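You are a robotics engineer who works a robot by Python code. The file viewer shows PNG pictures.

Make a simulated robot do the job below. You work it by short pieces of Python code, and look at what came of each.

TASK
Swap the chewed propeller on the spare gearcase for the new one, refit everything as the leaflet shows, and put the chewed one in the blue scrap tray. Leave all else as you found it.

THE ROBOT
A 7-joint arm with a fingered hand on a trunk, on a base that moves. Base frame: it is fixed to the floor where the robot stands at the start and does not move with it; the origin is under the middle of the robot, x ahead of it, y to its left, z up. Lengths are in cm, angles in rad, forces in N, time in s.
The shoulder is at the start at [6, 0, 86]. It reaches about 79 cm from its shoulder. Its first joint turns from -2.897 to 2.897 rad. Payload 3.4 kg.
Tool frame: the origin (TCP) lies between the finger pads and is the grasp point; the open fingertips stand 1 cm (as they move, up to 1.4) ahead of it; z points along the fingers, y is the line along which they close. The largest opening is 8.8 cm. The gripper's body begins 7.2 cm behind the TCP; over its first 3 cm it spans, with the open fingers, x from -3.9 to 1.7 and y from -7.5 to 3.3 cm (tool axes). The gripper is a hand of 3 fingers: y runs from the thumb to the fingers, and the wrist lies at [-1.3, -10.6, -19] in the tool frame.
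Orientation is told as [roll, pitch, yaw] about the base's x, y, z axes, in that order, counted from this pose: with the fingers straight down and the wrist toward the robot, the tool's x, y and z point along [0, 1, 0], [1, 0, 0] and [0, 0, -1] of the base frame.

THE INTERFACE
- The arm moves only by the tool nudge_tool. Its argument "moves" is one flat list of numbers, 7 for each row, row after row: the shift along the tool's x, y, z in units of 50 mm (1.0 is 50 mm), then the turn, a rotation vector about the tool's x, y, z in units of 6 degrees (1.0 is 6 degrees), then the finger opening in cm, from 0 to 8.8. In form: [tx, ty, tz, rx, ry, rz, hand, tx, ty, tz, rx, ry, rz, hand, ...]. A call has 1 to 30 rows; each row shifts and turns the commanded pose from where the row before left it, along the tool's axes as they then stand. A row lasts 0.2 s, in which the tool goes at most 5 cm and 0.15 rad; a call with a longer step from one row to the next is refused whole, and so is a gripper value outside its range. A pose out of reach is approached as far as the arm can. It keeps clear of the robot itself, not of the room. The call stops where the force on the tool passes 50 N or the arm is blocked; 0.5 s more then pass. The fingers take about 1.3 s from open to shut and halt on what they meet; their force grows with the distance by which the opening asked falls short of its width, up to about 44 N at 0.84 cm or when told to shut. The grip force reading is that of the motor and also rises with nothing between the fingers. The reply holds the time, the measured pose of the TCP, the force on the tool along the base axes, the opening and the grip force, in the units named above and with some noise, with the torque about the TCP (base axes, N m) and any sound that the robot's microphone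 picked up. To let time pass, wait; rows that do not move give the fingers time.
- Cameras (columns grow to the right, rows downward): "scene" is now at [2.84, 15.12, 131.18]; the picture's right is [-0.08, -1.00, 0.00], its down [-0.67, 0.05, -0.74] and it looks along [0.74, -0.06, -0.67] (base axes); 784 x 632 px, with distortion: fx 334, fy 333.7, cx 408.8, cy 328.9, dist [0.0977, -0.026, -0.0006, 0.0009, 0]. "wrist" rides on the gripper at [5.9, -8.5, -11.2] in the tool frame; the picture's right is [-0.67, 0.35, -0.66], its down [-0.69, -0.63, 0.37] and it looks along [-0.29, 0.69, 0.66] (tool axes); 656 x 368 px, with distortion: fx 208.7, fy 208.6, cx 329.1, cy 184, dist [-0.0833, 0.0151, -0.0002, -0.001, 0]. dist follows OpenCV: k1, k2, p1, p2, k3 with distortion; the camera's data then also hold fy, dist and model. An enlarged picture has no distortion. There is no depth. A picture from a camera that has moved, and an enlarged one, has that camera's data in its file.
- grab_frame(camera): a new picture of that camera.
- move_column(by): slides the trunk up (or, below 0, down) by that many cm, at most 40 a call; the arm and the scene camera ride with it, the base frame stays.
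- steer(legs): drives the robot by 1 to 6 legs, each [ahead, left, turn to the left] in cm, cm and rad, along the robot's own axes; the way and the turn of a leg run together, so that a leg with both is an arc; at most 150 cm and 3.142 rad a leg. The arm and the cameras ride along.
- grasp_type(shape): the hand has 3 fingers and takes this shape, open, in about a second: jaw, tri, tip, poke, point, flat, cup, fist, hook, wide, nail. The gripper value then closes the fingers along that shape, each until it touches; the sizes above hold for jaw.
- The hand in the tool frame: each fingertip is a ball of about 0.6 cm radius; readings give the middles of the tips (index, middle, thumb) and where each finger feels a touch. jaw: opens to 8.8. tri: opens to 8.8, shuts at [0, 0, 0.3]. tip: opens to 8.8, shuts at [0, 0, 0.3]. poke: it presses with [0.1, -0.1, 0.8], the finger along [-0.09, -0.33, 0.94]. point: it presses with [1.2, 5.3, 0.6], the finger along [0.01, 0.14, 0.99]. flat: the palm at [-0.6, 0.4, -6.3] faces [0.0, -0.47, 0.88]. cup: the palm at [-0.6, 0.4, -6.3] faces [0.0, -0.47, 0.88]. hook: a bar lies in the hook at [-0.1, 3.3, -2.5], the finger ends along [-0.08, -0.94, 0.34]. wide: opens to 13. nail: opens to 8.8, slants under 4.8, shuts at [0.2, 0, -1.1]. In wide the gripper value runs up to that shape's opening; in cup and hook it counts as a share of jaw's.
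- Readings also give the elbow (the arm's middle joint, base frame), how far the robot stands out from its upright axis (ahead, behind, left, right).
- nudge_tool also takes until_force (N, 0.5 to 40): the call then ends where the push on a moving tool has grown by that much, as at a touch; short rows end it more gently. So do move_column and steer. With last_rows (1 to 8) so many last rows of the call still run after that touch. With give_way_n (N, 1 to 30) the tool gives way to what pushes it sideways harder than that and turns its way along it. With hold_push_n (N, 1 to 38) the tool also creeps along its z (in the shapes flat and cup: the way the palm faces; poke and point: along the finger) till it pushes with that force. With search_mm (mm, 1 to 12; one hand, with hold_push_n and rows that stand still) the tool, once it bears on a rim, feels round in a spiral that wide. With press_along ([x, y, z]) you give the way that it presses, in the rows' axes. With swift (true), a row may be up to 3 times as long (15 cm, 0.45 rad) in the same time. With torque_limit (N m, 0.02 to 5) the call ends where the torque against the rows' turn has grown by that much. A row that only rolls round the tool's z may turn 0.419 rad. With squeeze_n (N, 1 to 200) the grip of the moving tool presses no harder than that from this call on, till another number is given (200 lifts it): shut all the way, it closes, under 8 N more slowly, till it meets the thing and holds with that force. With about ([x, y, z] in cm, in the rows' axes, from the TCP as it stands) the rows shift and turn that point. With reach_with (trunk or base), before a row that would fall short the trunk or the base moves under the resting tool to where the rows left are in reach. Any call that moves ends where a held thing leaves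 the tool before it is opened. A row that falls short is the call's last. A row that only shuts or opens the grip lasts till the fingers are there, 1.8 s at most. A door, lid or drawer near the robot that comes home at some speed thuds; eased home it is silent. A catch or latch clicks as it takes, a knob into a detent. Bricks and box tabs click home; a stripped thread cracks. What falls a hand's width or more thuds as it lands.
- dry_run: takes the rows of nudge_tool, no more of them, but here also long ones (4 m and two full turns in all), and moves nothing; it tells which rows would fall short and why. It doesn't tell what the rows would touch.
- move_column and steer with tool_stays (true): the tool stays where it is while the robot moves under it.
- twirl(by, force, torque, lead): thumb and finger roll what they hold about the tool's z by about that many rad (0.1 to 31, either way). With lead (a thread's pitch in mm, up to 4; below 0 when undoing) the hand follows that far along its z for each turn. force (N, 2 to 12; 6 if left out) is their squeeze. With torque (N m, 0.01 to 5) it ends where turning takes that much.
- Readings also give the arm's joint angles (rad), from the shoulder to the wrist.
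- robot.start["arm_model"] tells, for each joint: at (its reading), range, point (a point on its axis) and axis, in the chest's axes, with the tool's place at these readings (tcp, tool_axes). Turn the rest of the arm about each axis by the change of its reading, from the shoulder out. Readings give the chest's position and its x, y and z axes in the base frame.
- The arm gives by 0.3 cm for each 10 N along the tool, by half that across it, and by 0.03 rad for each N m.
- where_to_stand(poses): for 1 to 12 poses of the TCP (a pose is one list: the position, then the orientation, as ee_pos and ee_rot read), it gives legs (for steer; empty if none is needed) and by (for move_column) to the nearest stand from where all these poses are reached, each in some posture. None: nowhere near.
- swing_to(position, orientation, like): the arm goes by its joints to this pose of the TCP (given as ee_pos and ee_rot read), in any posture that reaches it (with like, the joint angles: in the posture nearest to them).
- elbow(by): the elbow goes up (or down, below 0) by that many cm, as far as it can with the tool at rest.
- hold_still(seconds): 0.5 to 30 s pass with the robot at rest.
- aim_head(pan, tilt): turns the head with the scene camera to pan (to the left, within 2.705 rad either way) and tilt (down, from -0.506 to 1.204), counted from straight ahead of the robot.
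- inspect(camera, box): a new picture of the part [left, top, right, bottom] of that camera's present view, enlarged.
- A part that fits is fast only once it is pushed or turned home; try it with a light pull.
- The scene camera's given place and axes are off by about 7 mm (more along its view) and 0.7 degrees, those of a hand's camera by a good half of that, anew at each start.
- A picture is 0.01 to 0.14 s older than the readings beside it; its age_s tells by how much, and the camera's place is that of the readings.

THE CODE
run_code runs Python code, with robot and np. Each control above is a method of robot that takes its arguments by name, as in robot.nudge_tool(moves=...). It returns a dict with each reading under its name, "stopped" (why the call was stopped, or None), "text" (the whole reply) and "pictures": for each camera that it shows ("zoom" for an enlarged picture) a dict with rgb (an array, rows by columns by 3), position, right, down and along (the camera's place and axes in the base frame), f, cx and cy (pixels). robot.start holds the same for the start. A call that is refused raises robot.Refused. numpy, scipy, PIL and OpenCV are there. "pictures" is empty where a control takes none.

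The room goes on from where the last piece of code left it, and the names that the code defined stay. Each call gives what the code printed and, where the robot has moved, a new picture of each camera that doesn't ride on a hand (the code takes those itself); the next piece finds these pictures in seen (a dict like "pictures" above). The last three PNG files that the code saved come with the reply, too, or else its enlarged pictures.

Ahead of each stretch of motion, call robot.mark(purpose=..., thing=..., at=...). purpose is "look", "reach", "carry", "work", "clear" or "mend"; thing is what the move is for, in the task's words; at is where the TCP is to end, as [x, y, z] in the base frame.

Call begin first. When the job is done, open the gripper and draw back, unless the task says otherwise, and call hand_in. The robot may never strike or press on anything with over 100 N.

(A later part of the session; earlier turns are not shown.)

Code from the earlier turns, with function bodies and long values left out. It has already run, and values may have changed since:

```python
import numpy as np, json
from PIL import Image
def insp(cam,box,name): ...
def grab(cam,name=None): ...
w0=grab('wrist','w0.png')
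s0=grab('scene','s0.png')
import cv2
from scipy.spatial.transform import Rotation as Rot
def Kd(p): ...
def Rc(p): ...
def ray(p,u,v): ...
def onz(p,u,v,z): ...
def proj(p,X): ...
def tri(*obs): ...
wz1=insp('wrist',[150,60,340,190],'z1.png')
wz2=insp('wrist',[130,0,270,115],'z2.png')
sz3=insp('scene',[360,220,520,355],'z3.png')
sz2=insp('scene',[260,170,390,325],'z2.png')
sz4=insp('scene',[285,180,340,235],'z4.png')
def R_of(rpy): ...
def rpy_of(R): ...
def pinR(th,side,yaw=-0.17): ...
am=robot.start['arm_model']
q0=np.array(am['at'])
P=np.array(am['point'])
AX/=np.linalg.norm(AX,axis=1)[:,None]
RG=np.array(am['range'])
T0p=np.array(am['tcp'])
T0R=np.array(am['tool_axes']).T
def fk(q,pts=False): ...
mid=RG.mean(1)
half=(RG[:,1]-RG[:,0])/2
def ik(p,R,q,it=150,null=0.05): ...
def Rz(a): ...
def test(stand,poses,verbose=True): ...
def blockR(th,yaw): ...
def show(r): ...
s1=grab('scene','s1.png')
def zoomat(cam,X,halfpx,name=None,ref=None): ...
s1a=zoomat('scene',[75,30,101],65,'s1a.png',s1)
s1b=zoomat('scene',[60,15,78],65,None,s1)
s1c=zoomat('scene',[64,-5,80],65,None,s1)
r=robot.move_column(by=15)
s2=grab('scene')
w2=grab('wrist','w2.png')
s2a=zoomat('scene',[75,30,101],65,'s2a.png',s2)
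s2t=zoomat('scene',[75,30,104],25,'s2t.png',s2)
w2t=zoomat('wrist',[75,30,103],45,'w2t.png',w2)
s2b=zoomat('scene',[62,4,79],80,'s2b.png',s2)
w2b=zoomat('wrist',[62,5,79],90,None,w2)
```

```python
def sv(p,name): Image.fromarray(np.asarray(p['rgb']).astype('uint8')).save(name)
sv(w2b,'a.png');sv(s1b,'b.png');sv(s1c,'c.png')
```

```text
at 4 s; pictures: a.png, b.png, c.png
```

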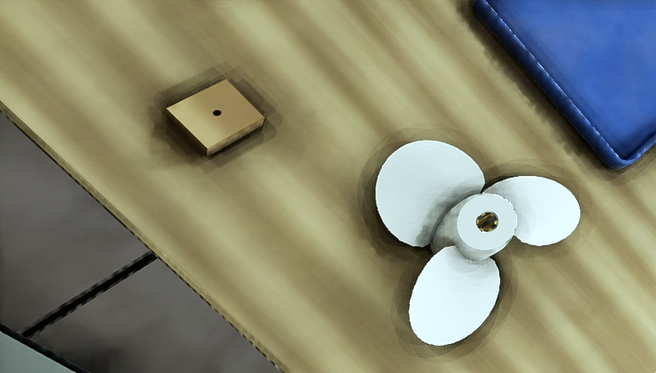

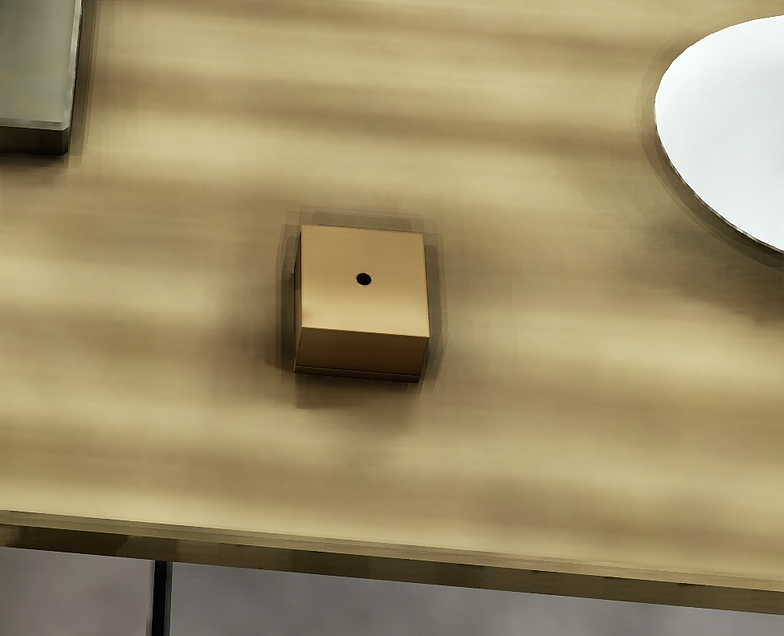

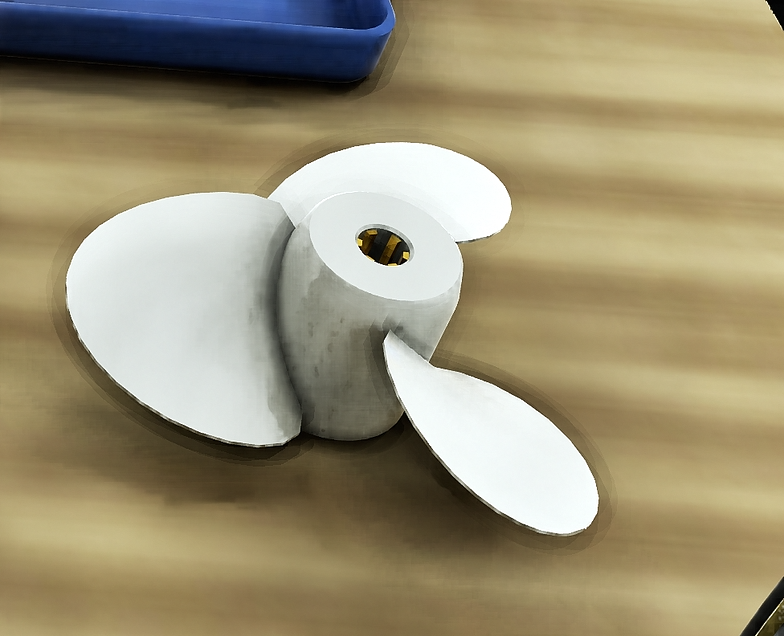

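```python
from scipy.optimize import least_squares
OBS={}
def ob(name,*lst):
    OBS.setdefault(name,[]).extend(lst)
def iswrist(p): return np.asarray(p['rgb']).shape[1]==656
ob('hole',(sz3,151.5,515.5),(wz1,153.5,112.5),(wz2,283,312.5),(s1b,363.7,279),(s2b,132.3,355.6),(w2b,217,113))
ob('bore',(sz3,545,384.5),(wz1,364.5,230.5),(s1c,384.5,244.5),(s2b,566.5,201),(w2b,487,221.5))
ob('top',(sz4,326,81),(s1a,356.5,153),(s2t,315,153),(w2t,331,121))
ob('head',(sz4,270,226),(s1a,336,256),(s2t,267,418),(w2t,185,155))
ob('cavL',(sz4,381,55),(s1a,321,92),(s2a,321,68))
ob('cavR',(sz4,708,70),(s1a,527,101),(s2a,501,78))
ob('bFR',(sz3,187,545),(s1b,429,337),(s2b,178,401),(w2b,207,150),(wz2,277,337))
ob('bFL',(sz3,107,542),(s1b,302,327),(s2b,87,394),(w2b,167,109),(wz2,243,297))
ob('bBR',(sz3,196,491),(s1b,424,234),(s2b,176,319),(w2b,264,117))
ob('bBL',(sz3,118,487),(s1b,301,225),(s2b,88,312),(w2b,226,78))
ob('plFR',(sz2,507,588),(wz2,268,218),(s1b,68,129))
CAL={'s':np.zeros(6),'w':np.zeros(6)}
def cor(p,cal=None):
    if p.get('cor'): return p
    c=(cal or CAL)['w' if iswrist(p) else 's'];R=Rc(p)
    q=dict(p);q['position']=np.array(p['position'])+R@c[:3];R2=R@Rot.from_rotvec(c[3:]).as_matrix()
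    q['right'],q['down'],q['along']=R2.T;q['cor']=True;return q
PT={}
def bundle(verbose=True):
    names=list(OBS)
    X0=np.array([tri(*[(cor(p),u,v) for p,u,v in OBS[n]])[0] for n in names])
    nrm={n:[(p,(lambda w:w)(Rc(p).T@ray(p,u,v)[1])) for p,u,v in OBS[n]] for n in names}
    def res(x,det=False):
        Rs={'s':Rot.from_rotvec(x[3:6]).as_matrix(),'w':Rot.from_rotvec(x[9:12]).as_matrix()};ts={'s':x[:3],'w':x[6:9]}
        out=[x[:3]/[.4,.4,.7],x[3:6]/.008,x[6:9]/[.25,.25,.4],x[9:12]/.005];D={}
        for i,n in enumerate(names):
            X=x[12+3*i:15+3*i]
            for p,w in nrm[n]:
                k='w' if iswrist(p) else 's'
                c=Rs[k].T@(Rc(p).T@(X-np.array(p['position']))-ts[k]);d=np.linalg.norm(c)
                e=(c/d-w)*d;out.append(e/np.hypot(.025,d*.0007));D.setdefault(n,[]).append(round(float(np.linalg.norm(e)),2))
        return D if det else np.concatenate(out)
    s=least_squares(res,np.r_[CAL['s'],CAL['w'],X0.ravel()],loss='soft_l1',f_scale=2)
    CAL['s']=s.x[:6];CAL['w']=s.x[6:12];D=res(s.x,True)
    sd=np.sqrt(np.diag(np.linalg.inv(s.jac.T@s.jac)))
    for i,n in enumerate(names):
        PT[n]=s.x[12+3*i:15+3*i]
        if verbose: print(n,PT[n],sd[12+3*i:15+3*i].round(2),D[n])
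    print(CAL,sd[:12])
bundle()
```

```text
hole [61.147 14.881 76.712] [0.35 0.31 0.31] [0.01, 0.04, 0.02, 0.02, 0.01, 0.02]
bore [65.037 -5.501 81.121] [0.35 0.3  0.32] [0.04, 0.02, 0.02, 0.03, 0.02]
top [ 75.961  30.704 104.602] [0.34 0.3  0.32] [0.04, 0.02, 0.01, 0.01]
head [ 72.17   31.33  103.519] [0.34 0.3  0.32] [0.04, 0.06, 0.06, 0.01]
cavL [ 88.265  32.176 100.619] [0.44 0.3  0.34] [0.04, 0.03, 0.01]
cavR [ 87.168  25.279 100.637] [0.42 0.3  0.34] [0.0, 0.03, 0.03]
bFR [58.841 13.199 76.676] [0.35 0.3  0.32] [0.07, 0.05, 0.04, 0.06, 0.06]
bFL [59.503 17.169 76.647] [0.35 0.31 0.32] [0.06, 0.03, 0.04, 0.06, 0.07]
bBR [62.78  12.573 76.776] [0.36 0.31 0.32] [0.03, 0.03, 0.0, 0.03]
bBL [63.481 16.547 76.661] [0.36 0.31 0.32] [0.0, 0.03, 0.01, 0.04]
plFR [68.726 23.76  75.822] [0.37 0.31 0.34] [0.06, 0.04, 0.04]
{'s': array([ 0.248,  0.314, -0.731, -0.011,  0.001, -0.014]), 'w': array([ 0.017, -0.169,  0.155, -0.003,  0.004,  0.001])} [0.291 0.267 0.379 0.002 0.002 0.001 0.225 0.238 0.368 0.003 0.004 0.002]
at 4 s; pictures: none, as the robot has not moved
```

```python
from scipy.spatial.transform import Slerp
def state(n=5):
    rs=[robot.grab_frame(camera='wrist') for i in range(n)]
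    p=np.mean([r['ee_pos'] for r in rs],0)
    R=Rot.from_matrix([R_of(r['ee_rot']) for r in rs]).mean().as_matrix()
    return p,R,rs[-1]
def mkrows(p,R,g,wps,v=4.0,w=0.14,ease=True,rnd=3.0):
    """wps: list of (pos,R or None,grip or None); smooth path through them"""
    ps=[np.array(p,float)];Rs=[R];gs=[g]
    for a in wps:
        ps.append(np.array(a[0],float));Rs.append(a[1] if len(a)>1 and a[1] is not None else Rs[-1]);gs.append(a[2] if len(a)>2 and a[2] is not None else gs[-1])
    c=[max(np.linalg.norm(ps[i+1]-ps[i])/v,Rot.from_matrix(Rs[i].T@Rs[i+1]).magnitude()/w,1e-3) for i in range(len(ps)-1)]
    S=np.r_[0,np.cumsum(c)];L=S[-1]
    sl=Slerp(S,Rot.from_matrix(Rs));ps=np.array(ps)
    if ease and L>1.5:
        n=int(np.ceil(L+2));wt=np.minimum(1,np.minimum(np.arange(1,n+1),np.arange(n,0,-1))/3.)
        while wt.sum()<L: n+=1;wt=np.minimum(1,np.minimum(np.arange(1,n+1),np.arange(n,0,-1))/3.)
    else: n=max(1,int(np.ceil(L)));wt=np.ones(n)
    ss=np.minimum(np.cumsum(wt)/wt.sum()*L,L)
    def pos(s): return np.array([np.interp(s,S,ps[:,k]) for k in range(3)])
    rows=[];pc=ps[0];Rc_=R;path=[]
    for s in ss:
        h=min(rnd/v,s,L-s) if len(wps)>1 else 0
        pn=np.mean([pos(s+t) for t in np.linspace(-h,h,7)],0);Rn=sl(s).as_matrix()
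        rows.append(list(Rc_.T@(pn-pc)/5)+list(Rot.from_matrix(Rc_.T@Rn).as_rotvec()/np.radians(6))+[float(np.interp(s,S,gs))])
        pc,Rc_=pn,Rn;path.append(pn)
    return rows,np.array(path)
G={'g':8.8}
def brief(r):
    print({k:r[k] for k in ('stopped','clock','ee_pos','ee_rot','force','moment','grip_width','grasp_force','fingertips','joint angles') if k in r})
    keys=set(robot.start)
    for l in r['text'].split('\n'):
        if l.split(':')[0] not in keys: print('  >',l)
def go(wps,v=4.0,w=0.14,dry=False,ease=True,rnd=3.0,tail=0,frm=None,**kw):
    p,R=frm if frm is not None else state()[:2]
    rows,path=mkrows(p,R,G['g'],wps,v,w,ease,rnd)
    rows+=[[0,0,0,0,0,0,rows[-1][6]]]*tail
    assert len(rows)<=30,len(rows)
    fl=[float(x) for r in rows for x in r]
    if dry: print(len(rows),robot.dry_run(moves=fl)['text']);return
    r=robot.nudge_tool(moves=fl,**kw);G['g']=rows[-1][6];brief(r);return r
robot.mark(purpose='reach',thing='pin',at=[72.9,31.2,109])
r=robot.grasp_type(shape='tip');brief(r)
rs=[robot.grab_frame(camera='wrist') for i in range(6)]
print([(r['ee_pos'],r['ee_rot'],r['pictures']['wrist']['position']) for r in rs])
YAW=-0.16
Rpin=pinR(np.pi/2,1,YAW)
go([([70,28,116],Rpin,4),([72.9,31.2,109],Rpin,3.5)],dry=True)
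w3=grab('wrist','w3.png')
```

```text
{'stopped': None, 'clock': 5.2, 'ee_pos': [53.33, -4.2, 132.8], 'ee_rot': [-0.001, 0.0, -0.002], 'force': [-0.3, -1.0, -0.6], 'moment': [-0.01, 0.01, -0.02], 'grip_width': 8.61, 'grasp_force': 0.1, 'fingertips': [[0.0, 4.86, 0.18], [-0.67, -0.33, -3.51], [0.01, -4.99, 0.09]], 'joint angles': [0.489, 0.124, -0.529, 0.632, 0.642, 1.93, -0.627]}
Traceback (most recent call last):
  File "code12", line 45, in <module>
    print([(r['ee_pos'],r['ee_rot'],r['pictures']['wrist']['position']) for r in rs])
            ~^^^^^^^^^^
KeyError: 'ee_pos'
at 5 s; pictures: scene
```

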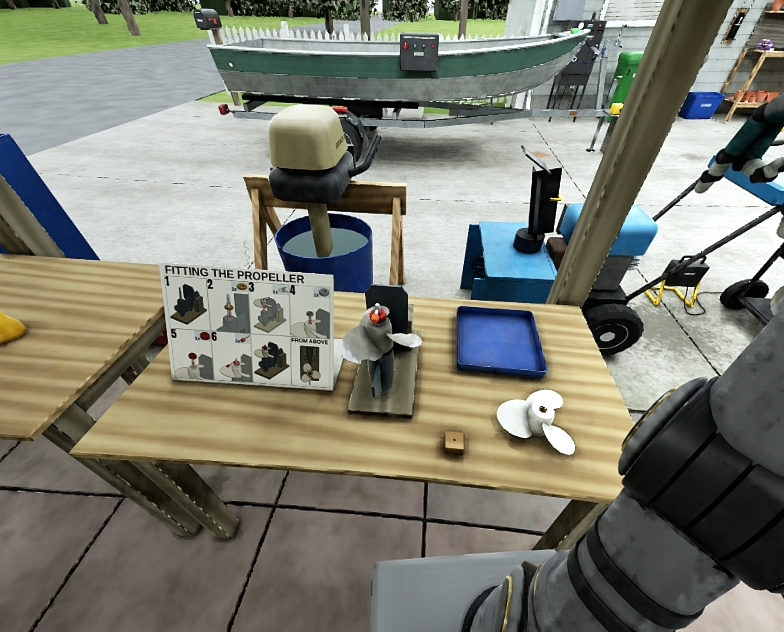

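```python
rs=[robot.grab_frame(camera='wrist') for i in range(4)]
print(rs[0].keys(),rs[0]['text'])
for x in rs: print(x['pictures']['wrist']['position'],Rc(x['pictures']['wrist']).ravel().tolist())
LAST=r
def toolpose(r): return np.array(r['ee_pos'],float),R_of(r['ee_rot'])
w3=rs[0]['pictures']['wrist'];sv(w3,'w3.png')
for pic,rr in ((w0,robot.start),(w3,r)):
    p,R=toolpose(rr);print(R.T@(pic['position']-p),(R.T@Rc(pic)).T)
w3z=zoomat('wrist',toolpose(r)[0],110,'w3z.png',w3)
```

```text
dict_keys(['stopped', 'text', 'taken', 'pictures']) taken
[ 44.86   1.53 143.86] [0.3475, -0.6299, 0.6946, -0.6699, -0.6851, -0.2862, 0.6561, -0.3658, -0.66]
[ 44.86   1.53 143.86] [0.3475, -0.6299, 0.6946, -0.6699, -0.6851, -0.2862, 0.6561, -0.3658, -0.66]
[ 44.86   1.53 143.86] [0.3475, -0.6299, 0.6946, -0.6699, -0.6851, -0.2862, 0.6561, -0.3658, -0.66]
[ 44.86   1.53 143.86] [0.3475, -0.6299, 0.6946, -0.6699, -0.6851, -0.2862, 0.6561, -0.3658, -0.66]
[  5.769  -8.48  -11.216] [[-0.67   0.349 -0.655]
 [-0.685 -0.63   0.365]
 [-0.286  0.694  0.661]]
[  5.702  -8.481 -11.066] [[-0.67   0.349 -0.655]
 [-0.686 -0.629  0.366]
 [-0.284  0.695  0.66 ]]
at 5 s; pictures: w3.png, w3z.png
```

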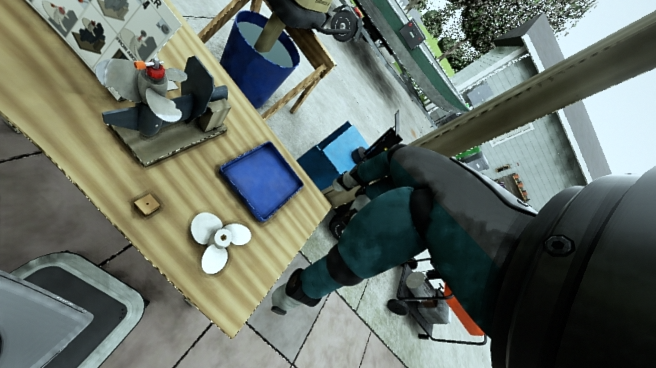

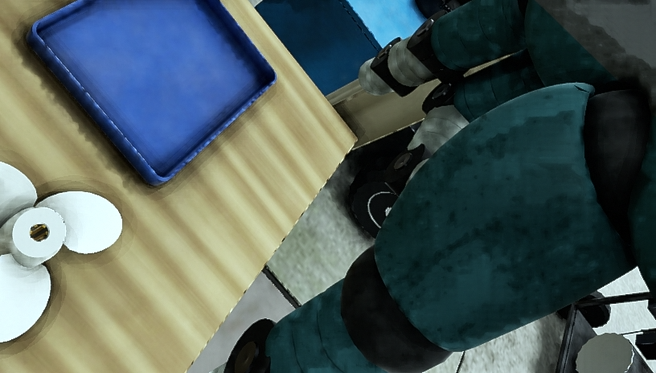

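```python
MP=np.array([5.86,-8.49,-11.18])
M_=np.array([[-0.670,0.349,-0.655],[-0.6855,-0.6295,0.3655],[-0.285,0.6945,0.6605]]).T
U,_,Vt=np.linalg.svd(M_);MR=U@Vt
MLOG=[]
def tp(pic):
    U,_,Vt=np.linalg.svd(Rc(pic)@MR.T);R=U@Vt
    return np.array(pic['position'])-R@MP,R
def state(n=1):
    pic=grab('wrist');p,R=tp(pic);return p,R,pic
_brief=brief
def brief(r):
    global LAST
    LAST=r;_brief(r);p,R,pic=state();pe,Re=toolpose(r)
    MLOG.append(np.r_[R.T@(pe-p),Rot.from_matrix(R.T@Re).as_rotvec()]);print('  pose',p,rpy_of(R))
YAW=-0.16
Rpin=pinR(np.pi/2,1,YAW)
wp=[([70,27,116],Rpin,4.5),([72.9,31.2,109],Rpin,3.5)]
go(wp,dry=True)
```

```text
15 every row is in reach
fingertips at the last pose, as now bent (base frame): [[73.6, 36.0, 108.8], [73.5, 30.9, 112.5], [72.1, 26.4, 108.9]]
at 5 s; pictures: scene
```

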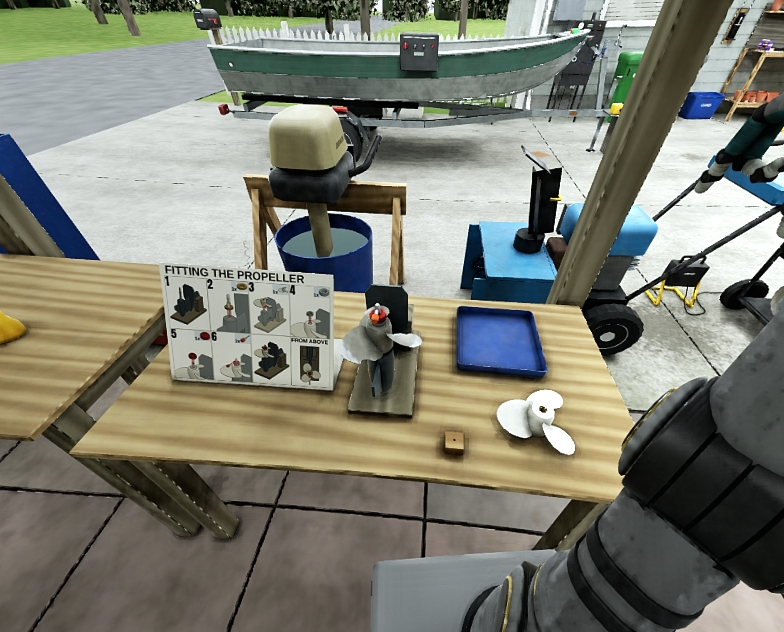

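```python
robot.mark(purpose='reach',thing='pin',at=[72.9,31.2,103.8])
r=go(wp)
w4=grab('wrist','w4.png');s4=grab('scene')
w4t=zoomat('wrist',[74.5,31,103.5],60,'w4t.png',w4)
s4t=zoomat('scene',[74,31,106],40,'s4t.png',s4)
```

```text
{'stopped': None, 'clock': 9.5, 'ee_pos': [72.85, 31.26, 109.04], 'ee_rot': [-0.002, 0.002, 1.407], 'force': [0.9, -0.2, -0.6], 'moment': [0.0, -0.04, 0.0], 'grip_width': 3.49, 'grasp_force': 0.1, 'fingertips': [[-0.05, 2.37, 0.24], [-0.71, -0.35, -3.89], [-0.05, -2.33, 0.19]], 'joint angles': [-0.136, 0.476, 0.023, 1.03, 0.604, 1.435, -1.278]}
  > joints allow a turn about the tool's z of: [2.618, -0.349]
  pose [ 72.844  31.163 109.04 ] [-0.001  0.001  1.408]
at 10 s; pictures: scene, w4.png, w4t.png, s4t.png
```

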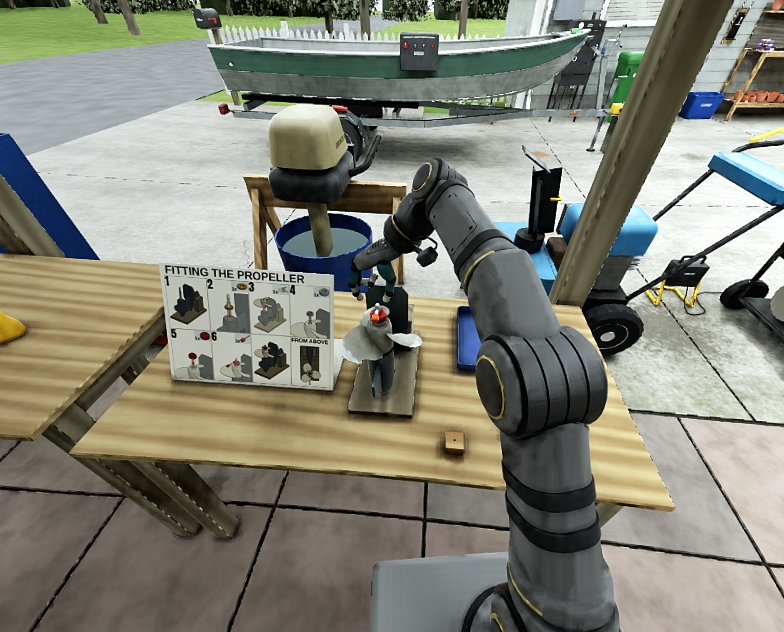

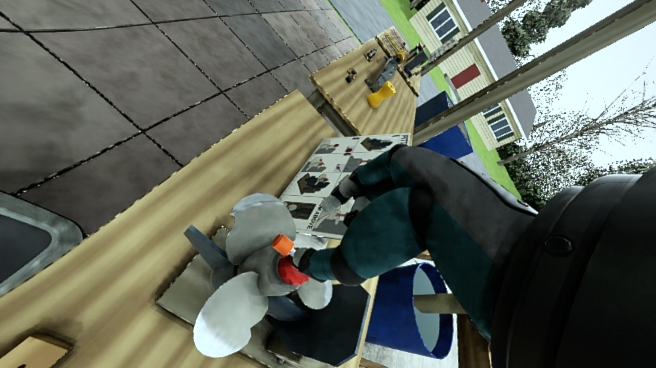

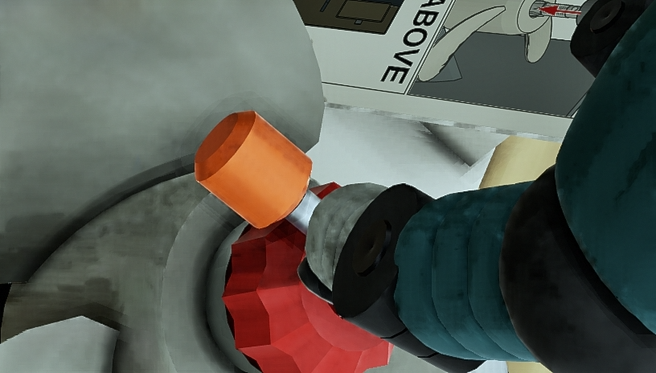

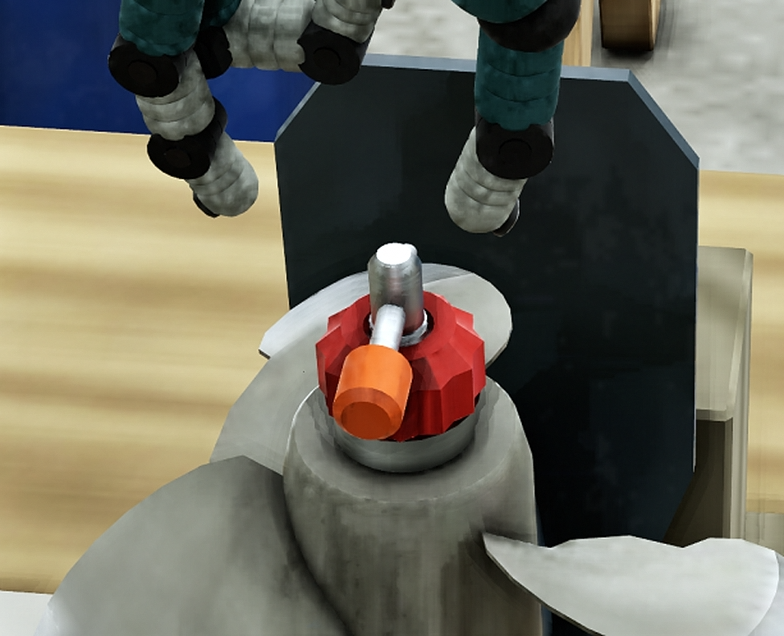

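```python
p4,R4=tp(w4)
tips4=[p4+R4@np.array(t) for t in r['fingertips']]
print(tips4,proj(cor(s4t),tips4))
w4h=zoomat('wrist',[72.6,31.2,103.5],25,'w4h.png',w4)
w4b=zoomat('wrist',[63,17,76],80,'w4b.png',w4)
s4f=zoomat('scene',[73,31,108],25,'s4f.png',s4)
print(proj(cor(w4h),PT['head']),proj(cor(w4b),[PT[k] for k in('hole','bFL','bBL','plFR')]),proj(cor(s4f),tips4))
```

```text
[array([ 73.277,  33.493, 108.799]), array([ 73.485,  30.705, 112.931]), array([ 72.517,  28.855, 108.852])] [[234.563 172.434]
 [370.705 -23.088]
 [482.208 186.034]]
[[267.071 165.561]] [[110.827 335.257]
 [133.236 222.491]
 [277.528 279.218]
 [634.894  81.059]] [[ 156.676  164.355]
 [ 374.545 -148.542]
 [ 552.984  186.118]]
at 10 s; pictures: w4h.png, w4b.png, s4f.png
```

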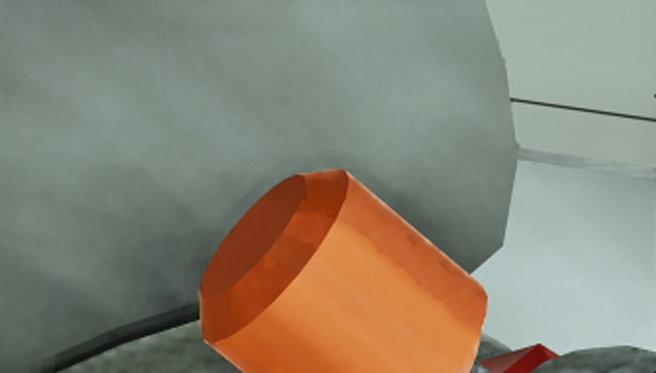

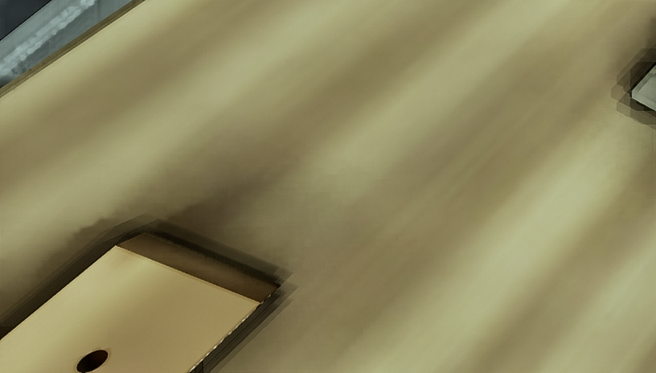

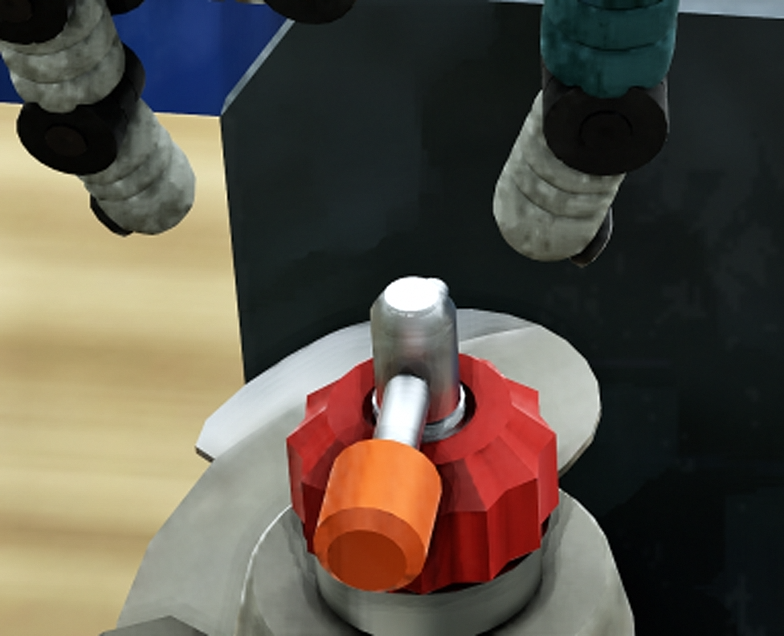

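```python
FIX=[]  # (pic,u,v,X,sigma)
FIX+=[(s4f,147,187,tips4[0],.08),(s4f,547,209,tips4[2],.08)]
ob('head',(w4h,253,233),(s4f,366,560))
ob('top',(s4f,411,294))
ob('hole',(w4b,92,361));ob('bFL',(w4b,116,246));ob('bBL',(w4b,261,303));ob('plFR',(w4b,632,95))
def bundle(verbose=True):
    names=list(OBS)
    X0=np.array([tri(*[(cor(p),u,v) for p,u,v in OBS[n]])[0] for n in names])
    nrm={n:[(p,Rc(p).T@ray(p,u,v)[1],Rc(p),'w' if iswrist(p) else 's') for p,u,v in OBS[n]] for n in names}
    fx=[(p,Rc(p).T@ray(p,u,v)[1],Rc(p),'w' if iswrist(p) else 's',np.array(X),sg) for p,u,v,X,sg in FIX]
    def res(x,det=False):
        Rs={'s':Rot.from_rotvec(x[3:6]).as_matrix(),'w':Rot.from_rotvec(x[9:12]).as_matrix()};ts={'s':x[:3],'w':x[6:9]}
        out=[x[:3]/[.4,.4,.7],x[3:6]/.008,x[6:9]/[.25,.25,.4],x[9:12]/.005];D={}
        def er(p,w,R,k,X):
            c=Rs[k].T@(R.T@(X-p['position'])-ts[k]);d=np.linalg.norm(c);return (c/d-w)*d,d
        for i,n in enumerate(names):
            X=x[12+3*i:15+3*i]
            for p,w,R,k in nrm[n]:
                e,d=er(p,w,R,k,X);out.append(e/np.hypot(.02,d*.0006));D.setdefault(n,[]).append(round(float(np.linalg.norm(e)),2))
        for p,w,R,k,X,sg in fx:
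            e,d=er(p,w,R,k,X);out.append(e/sg);D.setdefault('fix',[]).append(round(float(np.linalg.norm(e)),2))
        return D if det else np.concatenate(out)
    s=least_squares(res,np.r_[CAL['s'],CAL['w'],X0.ravel()],loss='soft_l1',f_scale=2)
    CAL['s']=s.x[:6];CAL['w']=s.x[6:12];D=res(s.x,True)
    sd=np.sqrt(np.diag(np.linalg.inv(s.jac.T@s.jac)))
    for i,n in enumerate(names):
        PT[n]=s.x[12+3*i:15+3*i]
        if verbose: print(n,PT[n],sd[12+3*i:15+3*i].round(2),D[n])
    print(CAL,sd[:12],D.get('fix'))
bundle()
```

```text
hole [61.521 14.7   76.763] [0.05 0.06 0.09] [0.01, 0.04, 0.02, 0.02, 0.0, 0.03, 0.01]
bore [65.421 -5.681 81.163] [0.09 0.06 0.12] [0.04, 0.03, 0.02, 0.02, 0.02]
top [ 76.352  30.546 104.617] [0.09 0.06 0.1 ] [0.04, 0.02, 0.01, 0.01, 0.01]
head [ 72.534  31.169 103.537] [0.08 0.06 0.1 ] [0.03, 0.06, 0.04, 0.03, 0.0, 0.03]
cavL [ 88.652  32.011 100.647] [0.24 0.07 0.16] [0.04, 0.03, 0.02]
cavR [ 87.555  25.114 100.67 ] [0.22 0.06 0.15] [0.0, 0.03, 0.04]
bFR [59.23  13.02  76.706] [0.07 0.06 0.11] [0.07, 0.05, 0.03, 0.06, 0.06]
bFL [59.886 16.984 76.689] [0.05 0.06 0.1 ] [0.06, 0.03, 0.04, 0.06, 0.08, 0.01]
bBR [63.171 12.392 76.807] [0.08 0.07 0.12] [0.03, 0.03, 0.01, 0.03]
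bBL [63.838 16.357 76.738] [0.06 0.06 0.1 ] [0.02, 0.03, 0.0, 0.06, 0.02]
plFR [69.199 23.625 75.775] [0.05 0.07 0.1 ] [0.1, 0.06, 0.05, 0.02]
{'s': array([ 0.341,  0.054, -0.46 , -0.011,  0.002, -0.014]), 'w': array([ 0.273, -0.216,  0.451, -0.002,  0.005,  0.001])} [0.106 0.092 0.097 0.001 0.001 0.001 0.082 0.087 0.129 0.002 0.002 0.001] [0.05, 0.08]
at 10 s; pictures: none, as the robot has not moved
```

```python
A=np.array([np.cos(YAW),np.sin(YAW),0]);Lf=np.array([-np.sin(YAW),np.cos(YAW),0]);Z=np.array([0,0,1.])
def onplane(p,u,v,X,n):
    o,w=ray(cor(p),u,v);return o+w*((np.array(X)-o)@n)/(w@n)
SH=PT['top'].copy()
for nm,u,v in [('tip',383,147),('headend',185,155),('headin',251,152),('shank',290,151.5)]:
    X=onplane(w2t,u,v,SH,Lf);print(nm,X,(X-SH)@A)
print((PT['head']-SH)@A,(PT['head']-SH)@Lf)
Pg=PT['head']+0.8*A+[0,0,0.27]+0.05*(-A)
print(Pg)
robot.mark(purpose='reach',thing='pin',at=list(Pg))
r=go([(Pg,Rpin,2.6)],v=2.5)
w5=grab('wrist');s5=grab('scene')
w5t=zoomat('wrist',[74,31,103.5],55,'w5t.png',w5)
s5t=zoomat('scene',[74,31,104],25,'s5t.png',s5)
```

```text
tip [ 77.97   30.285 103.44 ] 1.6388818843394408
headend [ 72.567  31.157 103.526] -3.833845389985024
headin [ 74.244  30.886 103.513] -2.1351917994410874
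shank [ 75.292  30.717 103.453] -1.073686533006733
-3.868828368655848 0.006360479620319035
[ 73.274  31.049 103.807]
{'stopped': None, 'clock': 11.1, 'ee_pos': [73.33, 31.01, 103.8], 'ee_rot': [-0.002, 0.002, 1.407], 'force': [1.0, 0.2, -0.7], 'moment': [0.01, -0.02, 0.0], 'grip_width': 2.72, 'grasp_force': 0.1, 'fingertips': [[-0.06, 1.93, 0.33], [-0.67, -0.36, -3.99], [0.0, -2.01, 0.16]], 'joint angles': [-0.12, 0.475, 0.035, 1.199, 0.62, 1.3, -1.381]}
  > joints allow a turn about the tool's z of: [2.967, -0.524]
  pose [ 73.398  30.822 103.922] [-0.002  0.001  1.41 ]
at 11 s; pictures: scene, w5t.png, s5t.png
```

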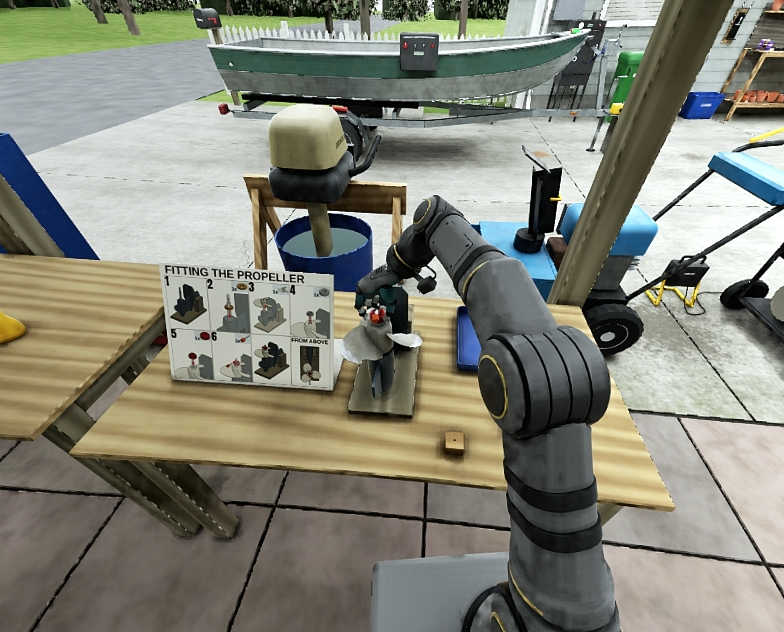

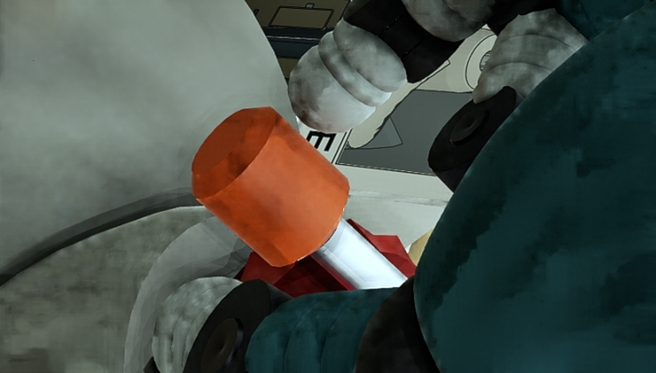

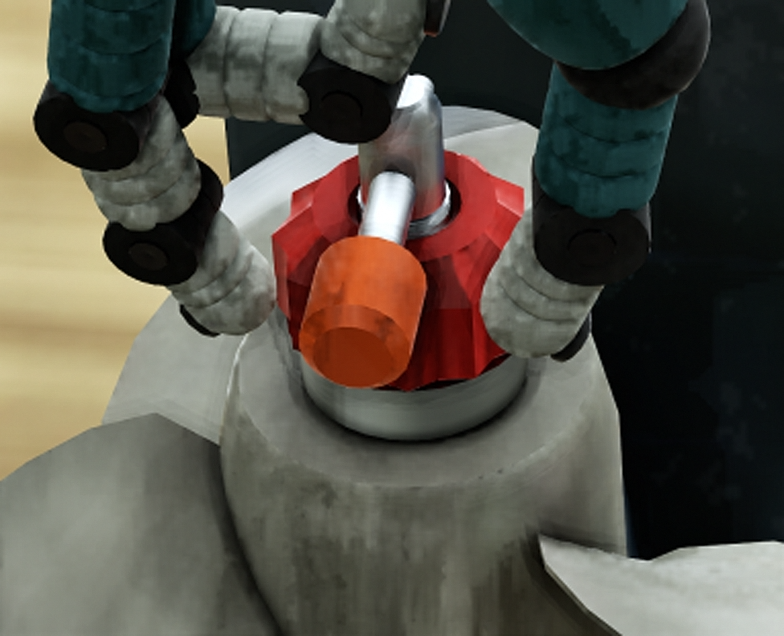

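```python
def T(*o): return tri(*[(cor(p),u,v) for p,u,v in o])
h=T((w5t,222,152),(s5t,352,355));i_=T((w5t,331,88),(s5t,228,287));t_=T((w5t,209,336),(s5t,532,306))
print(h,i_,t_)
m=(i_[0]+t_[0])/2-h[0];print(m@A,m@Lf,m[2])
print(proj(cor(w5t),PT['head']),proj(cor(s5t),PT['head']))
print(s4['position'],s5['position'],s2['position'],s4['along'],s5['along'],s2['along'])
print(np.array(MLOG))
```

```text
(array([ 72.88,  31.19, 103.21]), [0.0, 0.0]) (array([ 73.93,  32.72, 103.51]), [0.02, 0.02]) (array([ 73.32,  28.94, 103.54]), [0.01, 0.01])
0.7928388804959756 -0.23670975808761466 0.31500000000001194
[[215.184 131.992]] [[351.506 353.341]]
[ 24.08  28.97 146.18] [ 24.08  28.97 146.18] [ 24.01  28.91 146.18] [ 0.739 -0.061 -0.671] [ 0.739 -0.061 -0.671] [ 0.74  -0.061 -0.67 ]
[[ 0.01   0.097  0.     0.001 -0.001  0.001]
 [ 0.097  0.174  0.122  0.001  0.     0.003]]
at 11 s; pictures: none, as the robot has not moved
```

```python
def img(p): return np.ascontiguousarray(np.asarray(p['rgb']).astype('uint8'))
def omask(p,h0=6,h1=18,s0=120,v0=50):
    hsv=cv2.cvtColor(cv2.GaussianBlur(img(p),(3,3),0),cv2.COLOR_RGB2HSV)
    m=((hsv[...,0]>=h0)&(hsv[...,0]<=h1)&(hsv[...,1]>s0)&(hsv[...,2]>v0)).astype('uint8')
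    m=cv2.morphologyEx(m,cv2.MORPH_OPEN,np.ones((5,5),'uint8'))
    n,lab,st,_=cv2.connectedComponentsWithStats(m);k=1+np.argmax(st[1:,4]);return (lab==k).astype('uint8')
def contour(m,step=4):
    c=max(cv2.findContours(m,cv2.RETR_EXTERNAL,cv2.CHAIN_APPROX_NONE)[0],key=len)[::step,0].astype(float)
    H,W=m.shape;return c[(c[:,0]>2)&(c[:,0]<W-3)&(c[:,1]>2)&(c[:,1]<H-3)]
def rings(X,a,prof,n=40):
    a=np.array(a,float);a/=np.linalg.norm(a);e1=np.cross(a,[0,0,1.]) if abs(a[2])<.9 else np.cross(a,[0,1.,0]);e1/=np.linalg.norm(e1);e2=np.cross(a,e1)
    t=np.linspace(0,2*np.pi,n,endpoint=False)
    return [np.array(X)+s*a+r*(np.outer(np.cos(t),e1)+np.outer(np.sin(t),e2)) for s,r in prof]
from scipy.spatial import ConvexHull
def hulld(p,pts3,c):
    h=ConvexHull(proj(p,pts3));return (c@h.equations[:,:2].T+h.equations[:,2]).max(1)
def dirv(y,pt): return np.array([np.cos(y)*np.cos(pt),np.sin(y)*np.cos(pt),np.sin(pt)])
def hprof(r,L,c1,c2): return [(0,r-c1),(c1,r),(L-c2,r),(L,r-c2)]
def over(p,curves,name=None,pts=None,closed=True):
    im=img(p).copy();q=cor(p)
    for cv in curves: cv2.polylines(im,[(proj(q,cv)*16).astype('int32')],closed,(0,255,0),1,cv2.LINE_AA,4)
    if pts is not None:
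        for u,v in pts: cv2.circle(im,(int(round(u)),int(round(v))),1,(0,120,255),-1)
    if name: Image.fromarray(im).save(name)
    return im
def fithead(pics,x0,dims,fitdims=False,pri=(.01,.01)):
    cs=[contour(omask(p)) for p in pics];qs=[cor(p) for p in pics]
    def res(x):
        d=x[5:] if fitdims else dims
        P3=np.vstack(rings(x[:3],dirv(x[3],x[4]),hprof(*d)))
        return np.concatenate([hulld(q,P3,c)/2 for q,c in zip(qs,cs)]+[(x[3:5]-x0[3:5])/np.array(pri)])
    s=least_squares(res,np.r_[x0,dims] if fitdims else x0,loss='cauchy',f_scale=1.5,x_scale=.1)
    return s.x,cs
x,cs=fithead([w5t,s5t],np.r_[72.7,31.2,103.4,YAW,0],[.7,1.6,.2,.1],True);print(x)
rg=rings(x[:3],dirv(*x[3:5]),hprof(*x[5:]))
over(w5t,rg,'a.png',cs[0]);over(s5t,rg,'b.png',cs[1])
x2,cs=fithead([w4t,s4f],np.r_[72.7,31.2,103.4,YAW,0],x[5:]);print(x2)
x3,cs=fithead([w2t,s2t],np.r_[72.7,31.2,103.4,YAW,0],x[5:]);print(x3)
```

```text
[ 72.765  31.161 103.403  -0.161   0.      0.696   1.631   0.082   0.243]
[ 72.587  31.148 103.55   -0.163  -0.009]
[ 72.63   31.153 103.492  -0.163  -0.003]
at 11 s; pictures: a.png, b.png
```

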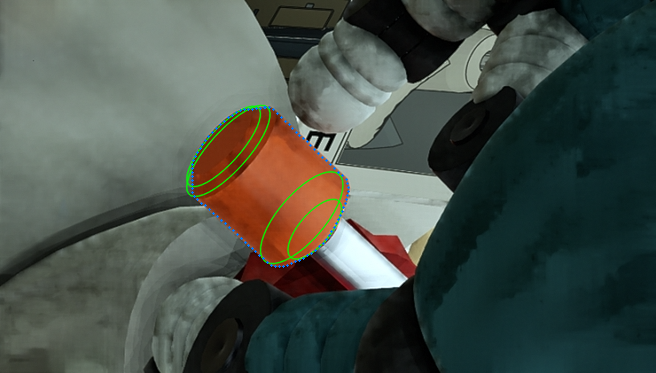

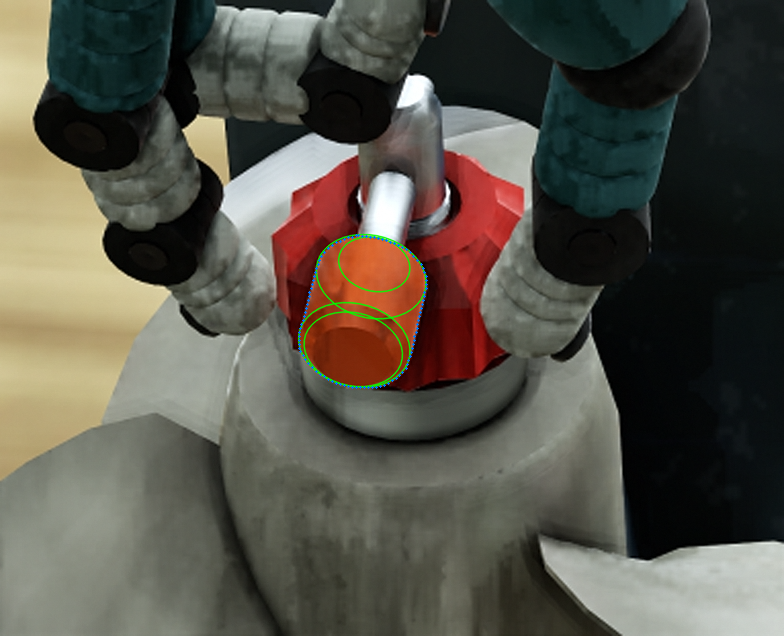

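```python
HD=[.7,1.7,.2,.17]
CMD={'p':Pg.copy(),'R':Rpin.copy()}
def rel(d,g=None,R=None,**kw):
    """shift by d (base frame) from the commanded pose"""
    p0,R0=CMD['p'].copy(),CMD['R'].copy()
    r=go([(p0+np.array(d,float),R,g)],frm=(p0,R0),**kw)
    if not kw.get('dry'):
        CMD['p']=p0+np.array(d,float);CMD['R']=R if R is not None else R0
    return r
fl=list(Rpin.T@(0.2*Lf-0.1*Z)/5)+[0,0,0,2.2]+[0,0,0,0,0,0,0]
r=robot.nudge_tool(moves=[float(v) for v in fl],squeeze_n=16);G['g']=0;brief(r)
CMD['p']=CMD['p']+0.2*Lf-0.1*Z
w6=grab('wrist');s6=grab('scene')
w6t=zoomat('wrist',[74,31,103.5],55,'w6t.png',w6)
s6t=zoomat('scene',[74,31,104],25,'s6t.png',s6)
```

```text
{'stopped': None, 'clock': 13.0, 'ee_pos': [73.55, 31.31, 103.63], 'ee_rot': [-0.002, 0.002, 1.407], 'force': [0.7, -0.4, 1.3], 'moment': [-0.01, 0.03, -0.01], 'grip_width': 0.89, 'grasp_force': 16.3, 'fingertips': [[0.04, 0.94, 0.35], [-0.76, -0.32, -4.55], [0.01, -1.18, 0.2]], 'joint angles': [-0.126, 0.482, 0.037, 1.194, 0.618, 1.295, -1.375]}
  > touch: [[0.12, 0.64, 0.26], -, [0.0, -0.76, 0.24]]
  > joints allow a turn about the tool's z of: [2.967, -0.524]
  pose [ 73.52   31.186 103.723] [-0.001  0.002  1.408]
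at 13 s; pictures: scene, w6t.png, s6t.png
```

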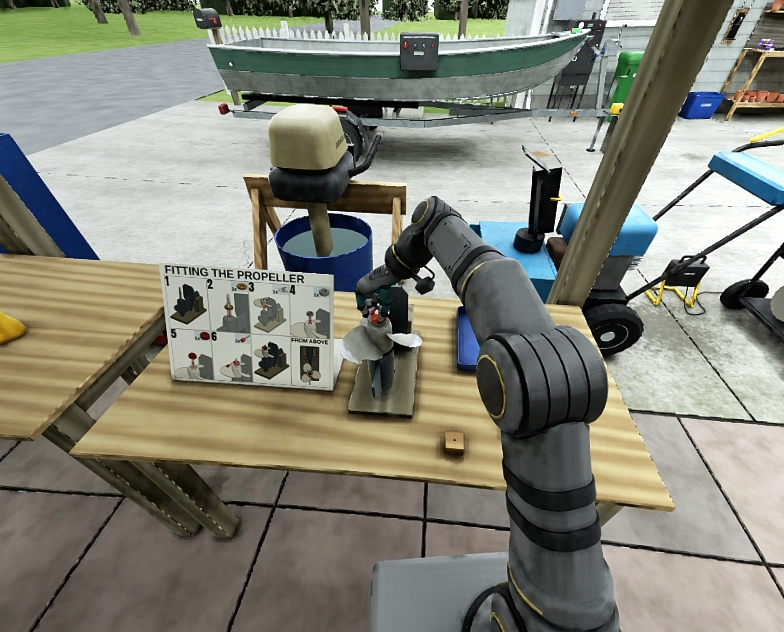

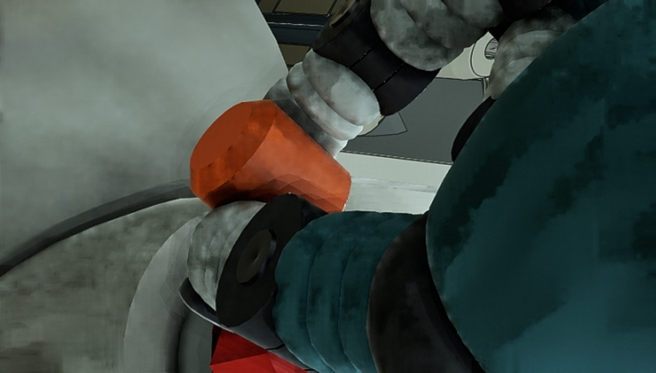

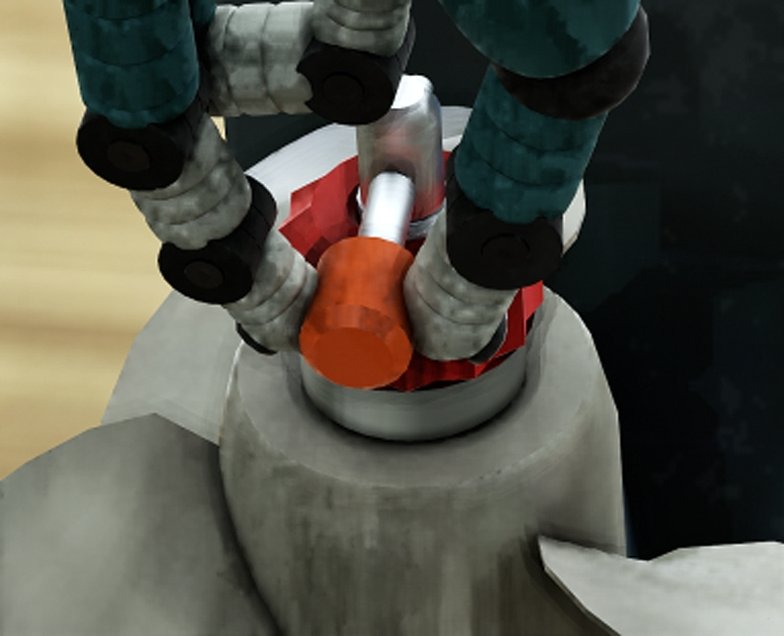

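```python
PIN_HOME=CMD['p'].copy(); PIN_HOME_MEAS=np.array([73.52,31.25,103.68])
robot.mark(purpose='work',thing='pin',at=list(CMD['p']-3.4*A))
r=rel(-3.4*A,v=0.6,until_force=20)
w7=grab('wrist','w7.png');s7=grab('scene')
w7t=zoomat('wrist',[73,31,103.5],75,'w7t.png',w7)
s7t=zoomat('scene',[73,31,104],25,'s7t.png',s7)
```

```text
{'stopped': None, 'clock': 15.5, 'ee_pos': [70.07, 31.94, 103.6], 'ee_rot': [0.004, 0.004, 1.415], 'force': [0.3, -0.8, -0.7], 'moment': [0.01, -0.03, 0.04], 'grip_width': 0.85, 'grasp_force': 15.7, 'fingertips': [[0.21, 0.8, 0.33], [-0.69, -0.2, -4.88], [0.01, -1.08, 0.23]], 'joint angles': [-0.134, 0.342, 0.051, 1.395, 0.627, 1.237, -1.393]}
  > touch: [[0.11, 0.61, 0.29], -, [-0.02, -0.8, 0.2]]
  > joints allow a turn about the tool's z of: [2.967, -0.873]
  > heard: pop
  pose [ 69.991  31.859 103.661] [0.003 0.001 1.413]
at 15 s; pictures: scene, w7.png, w7t.png, s7t.png
```

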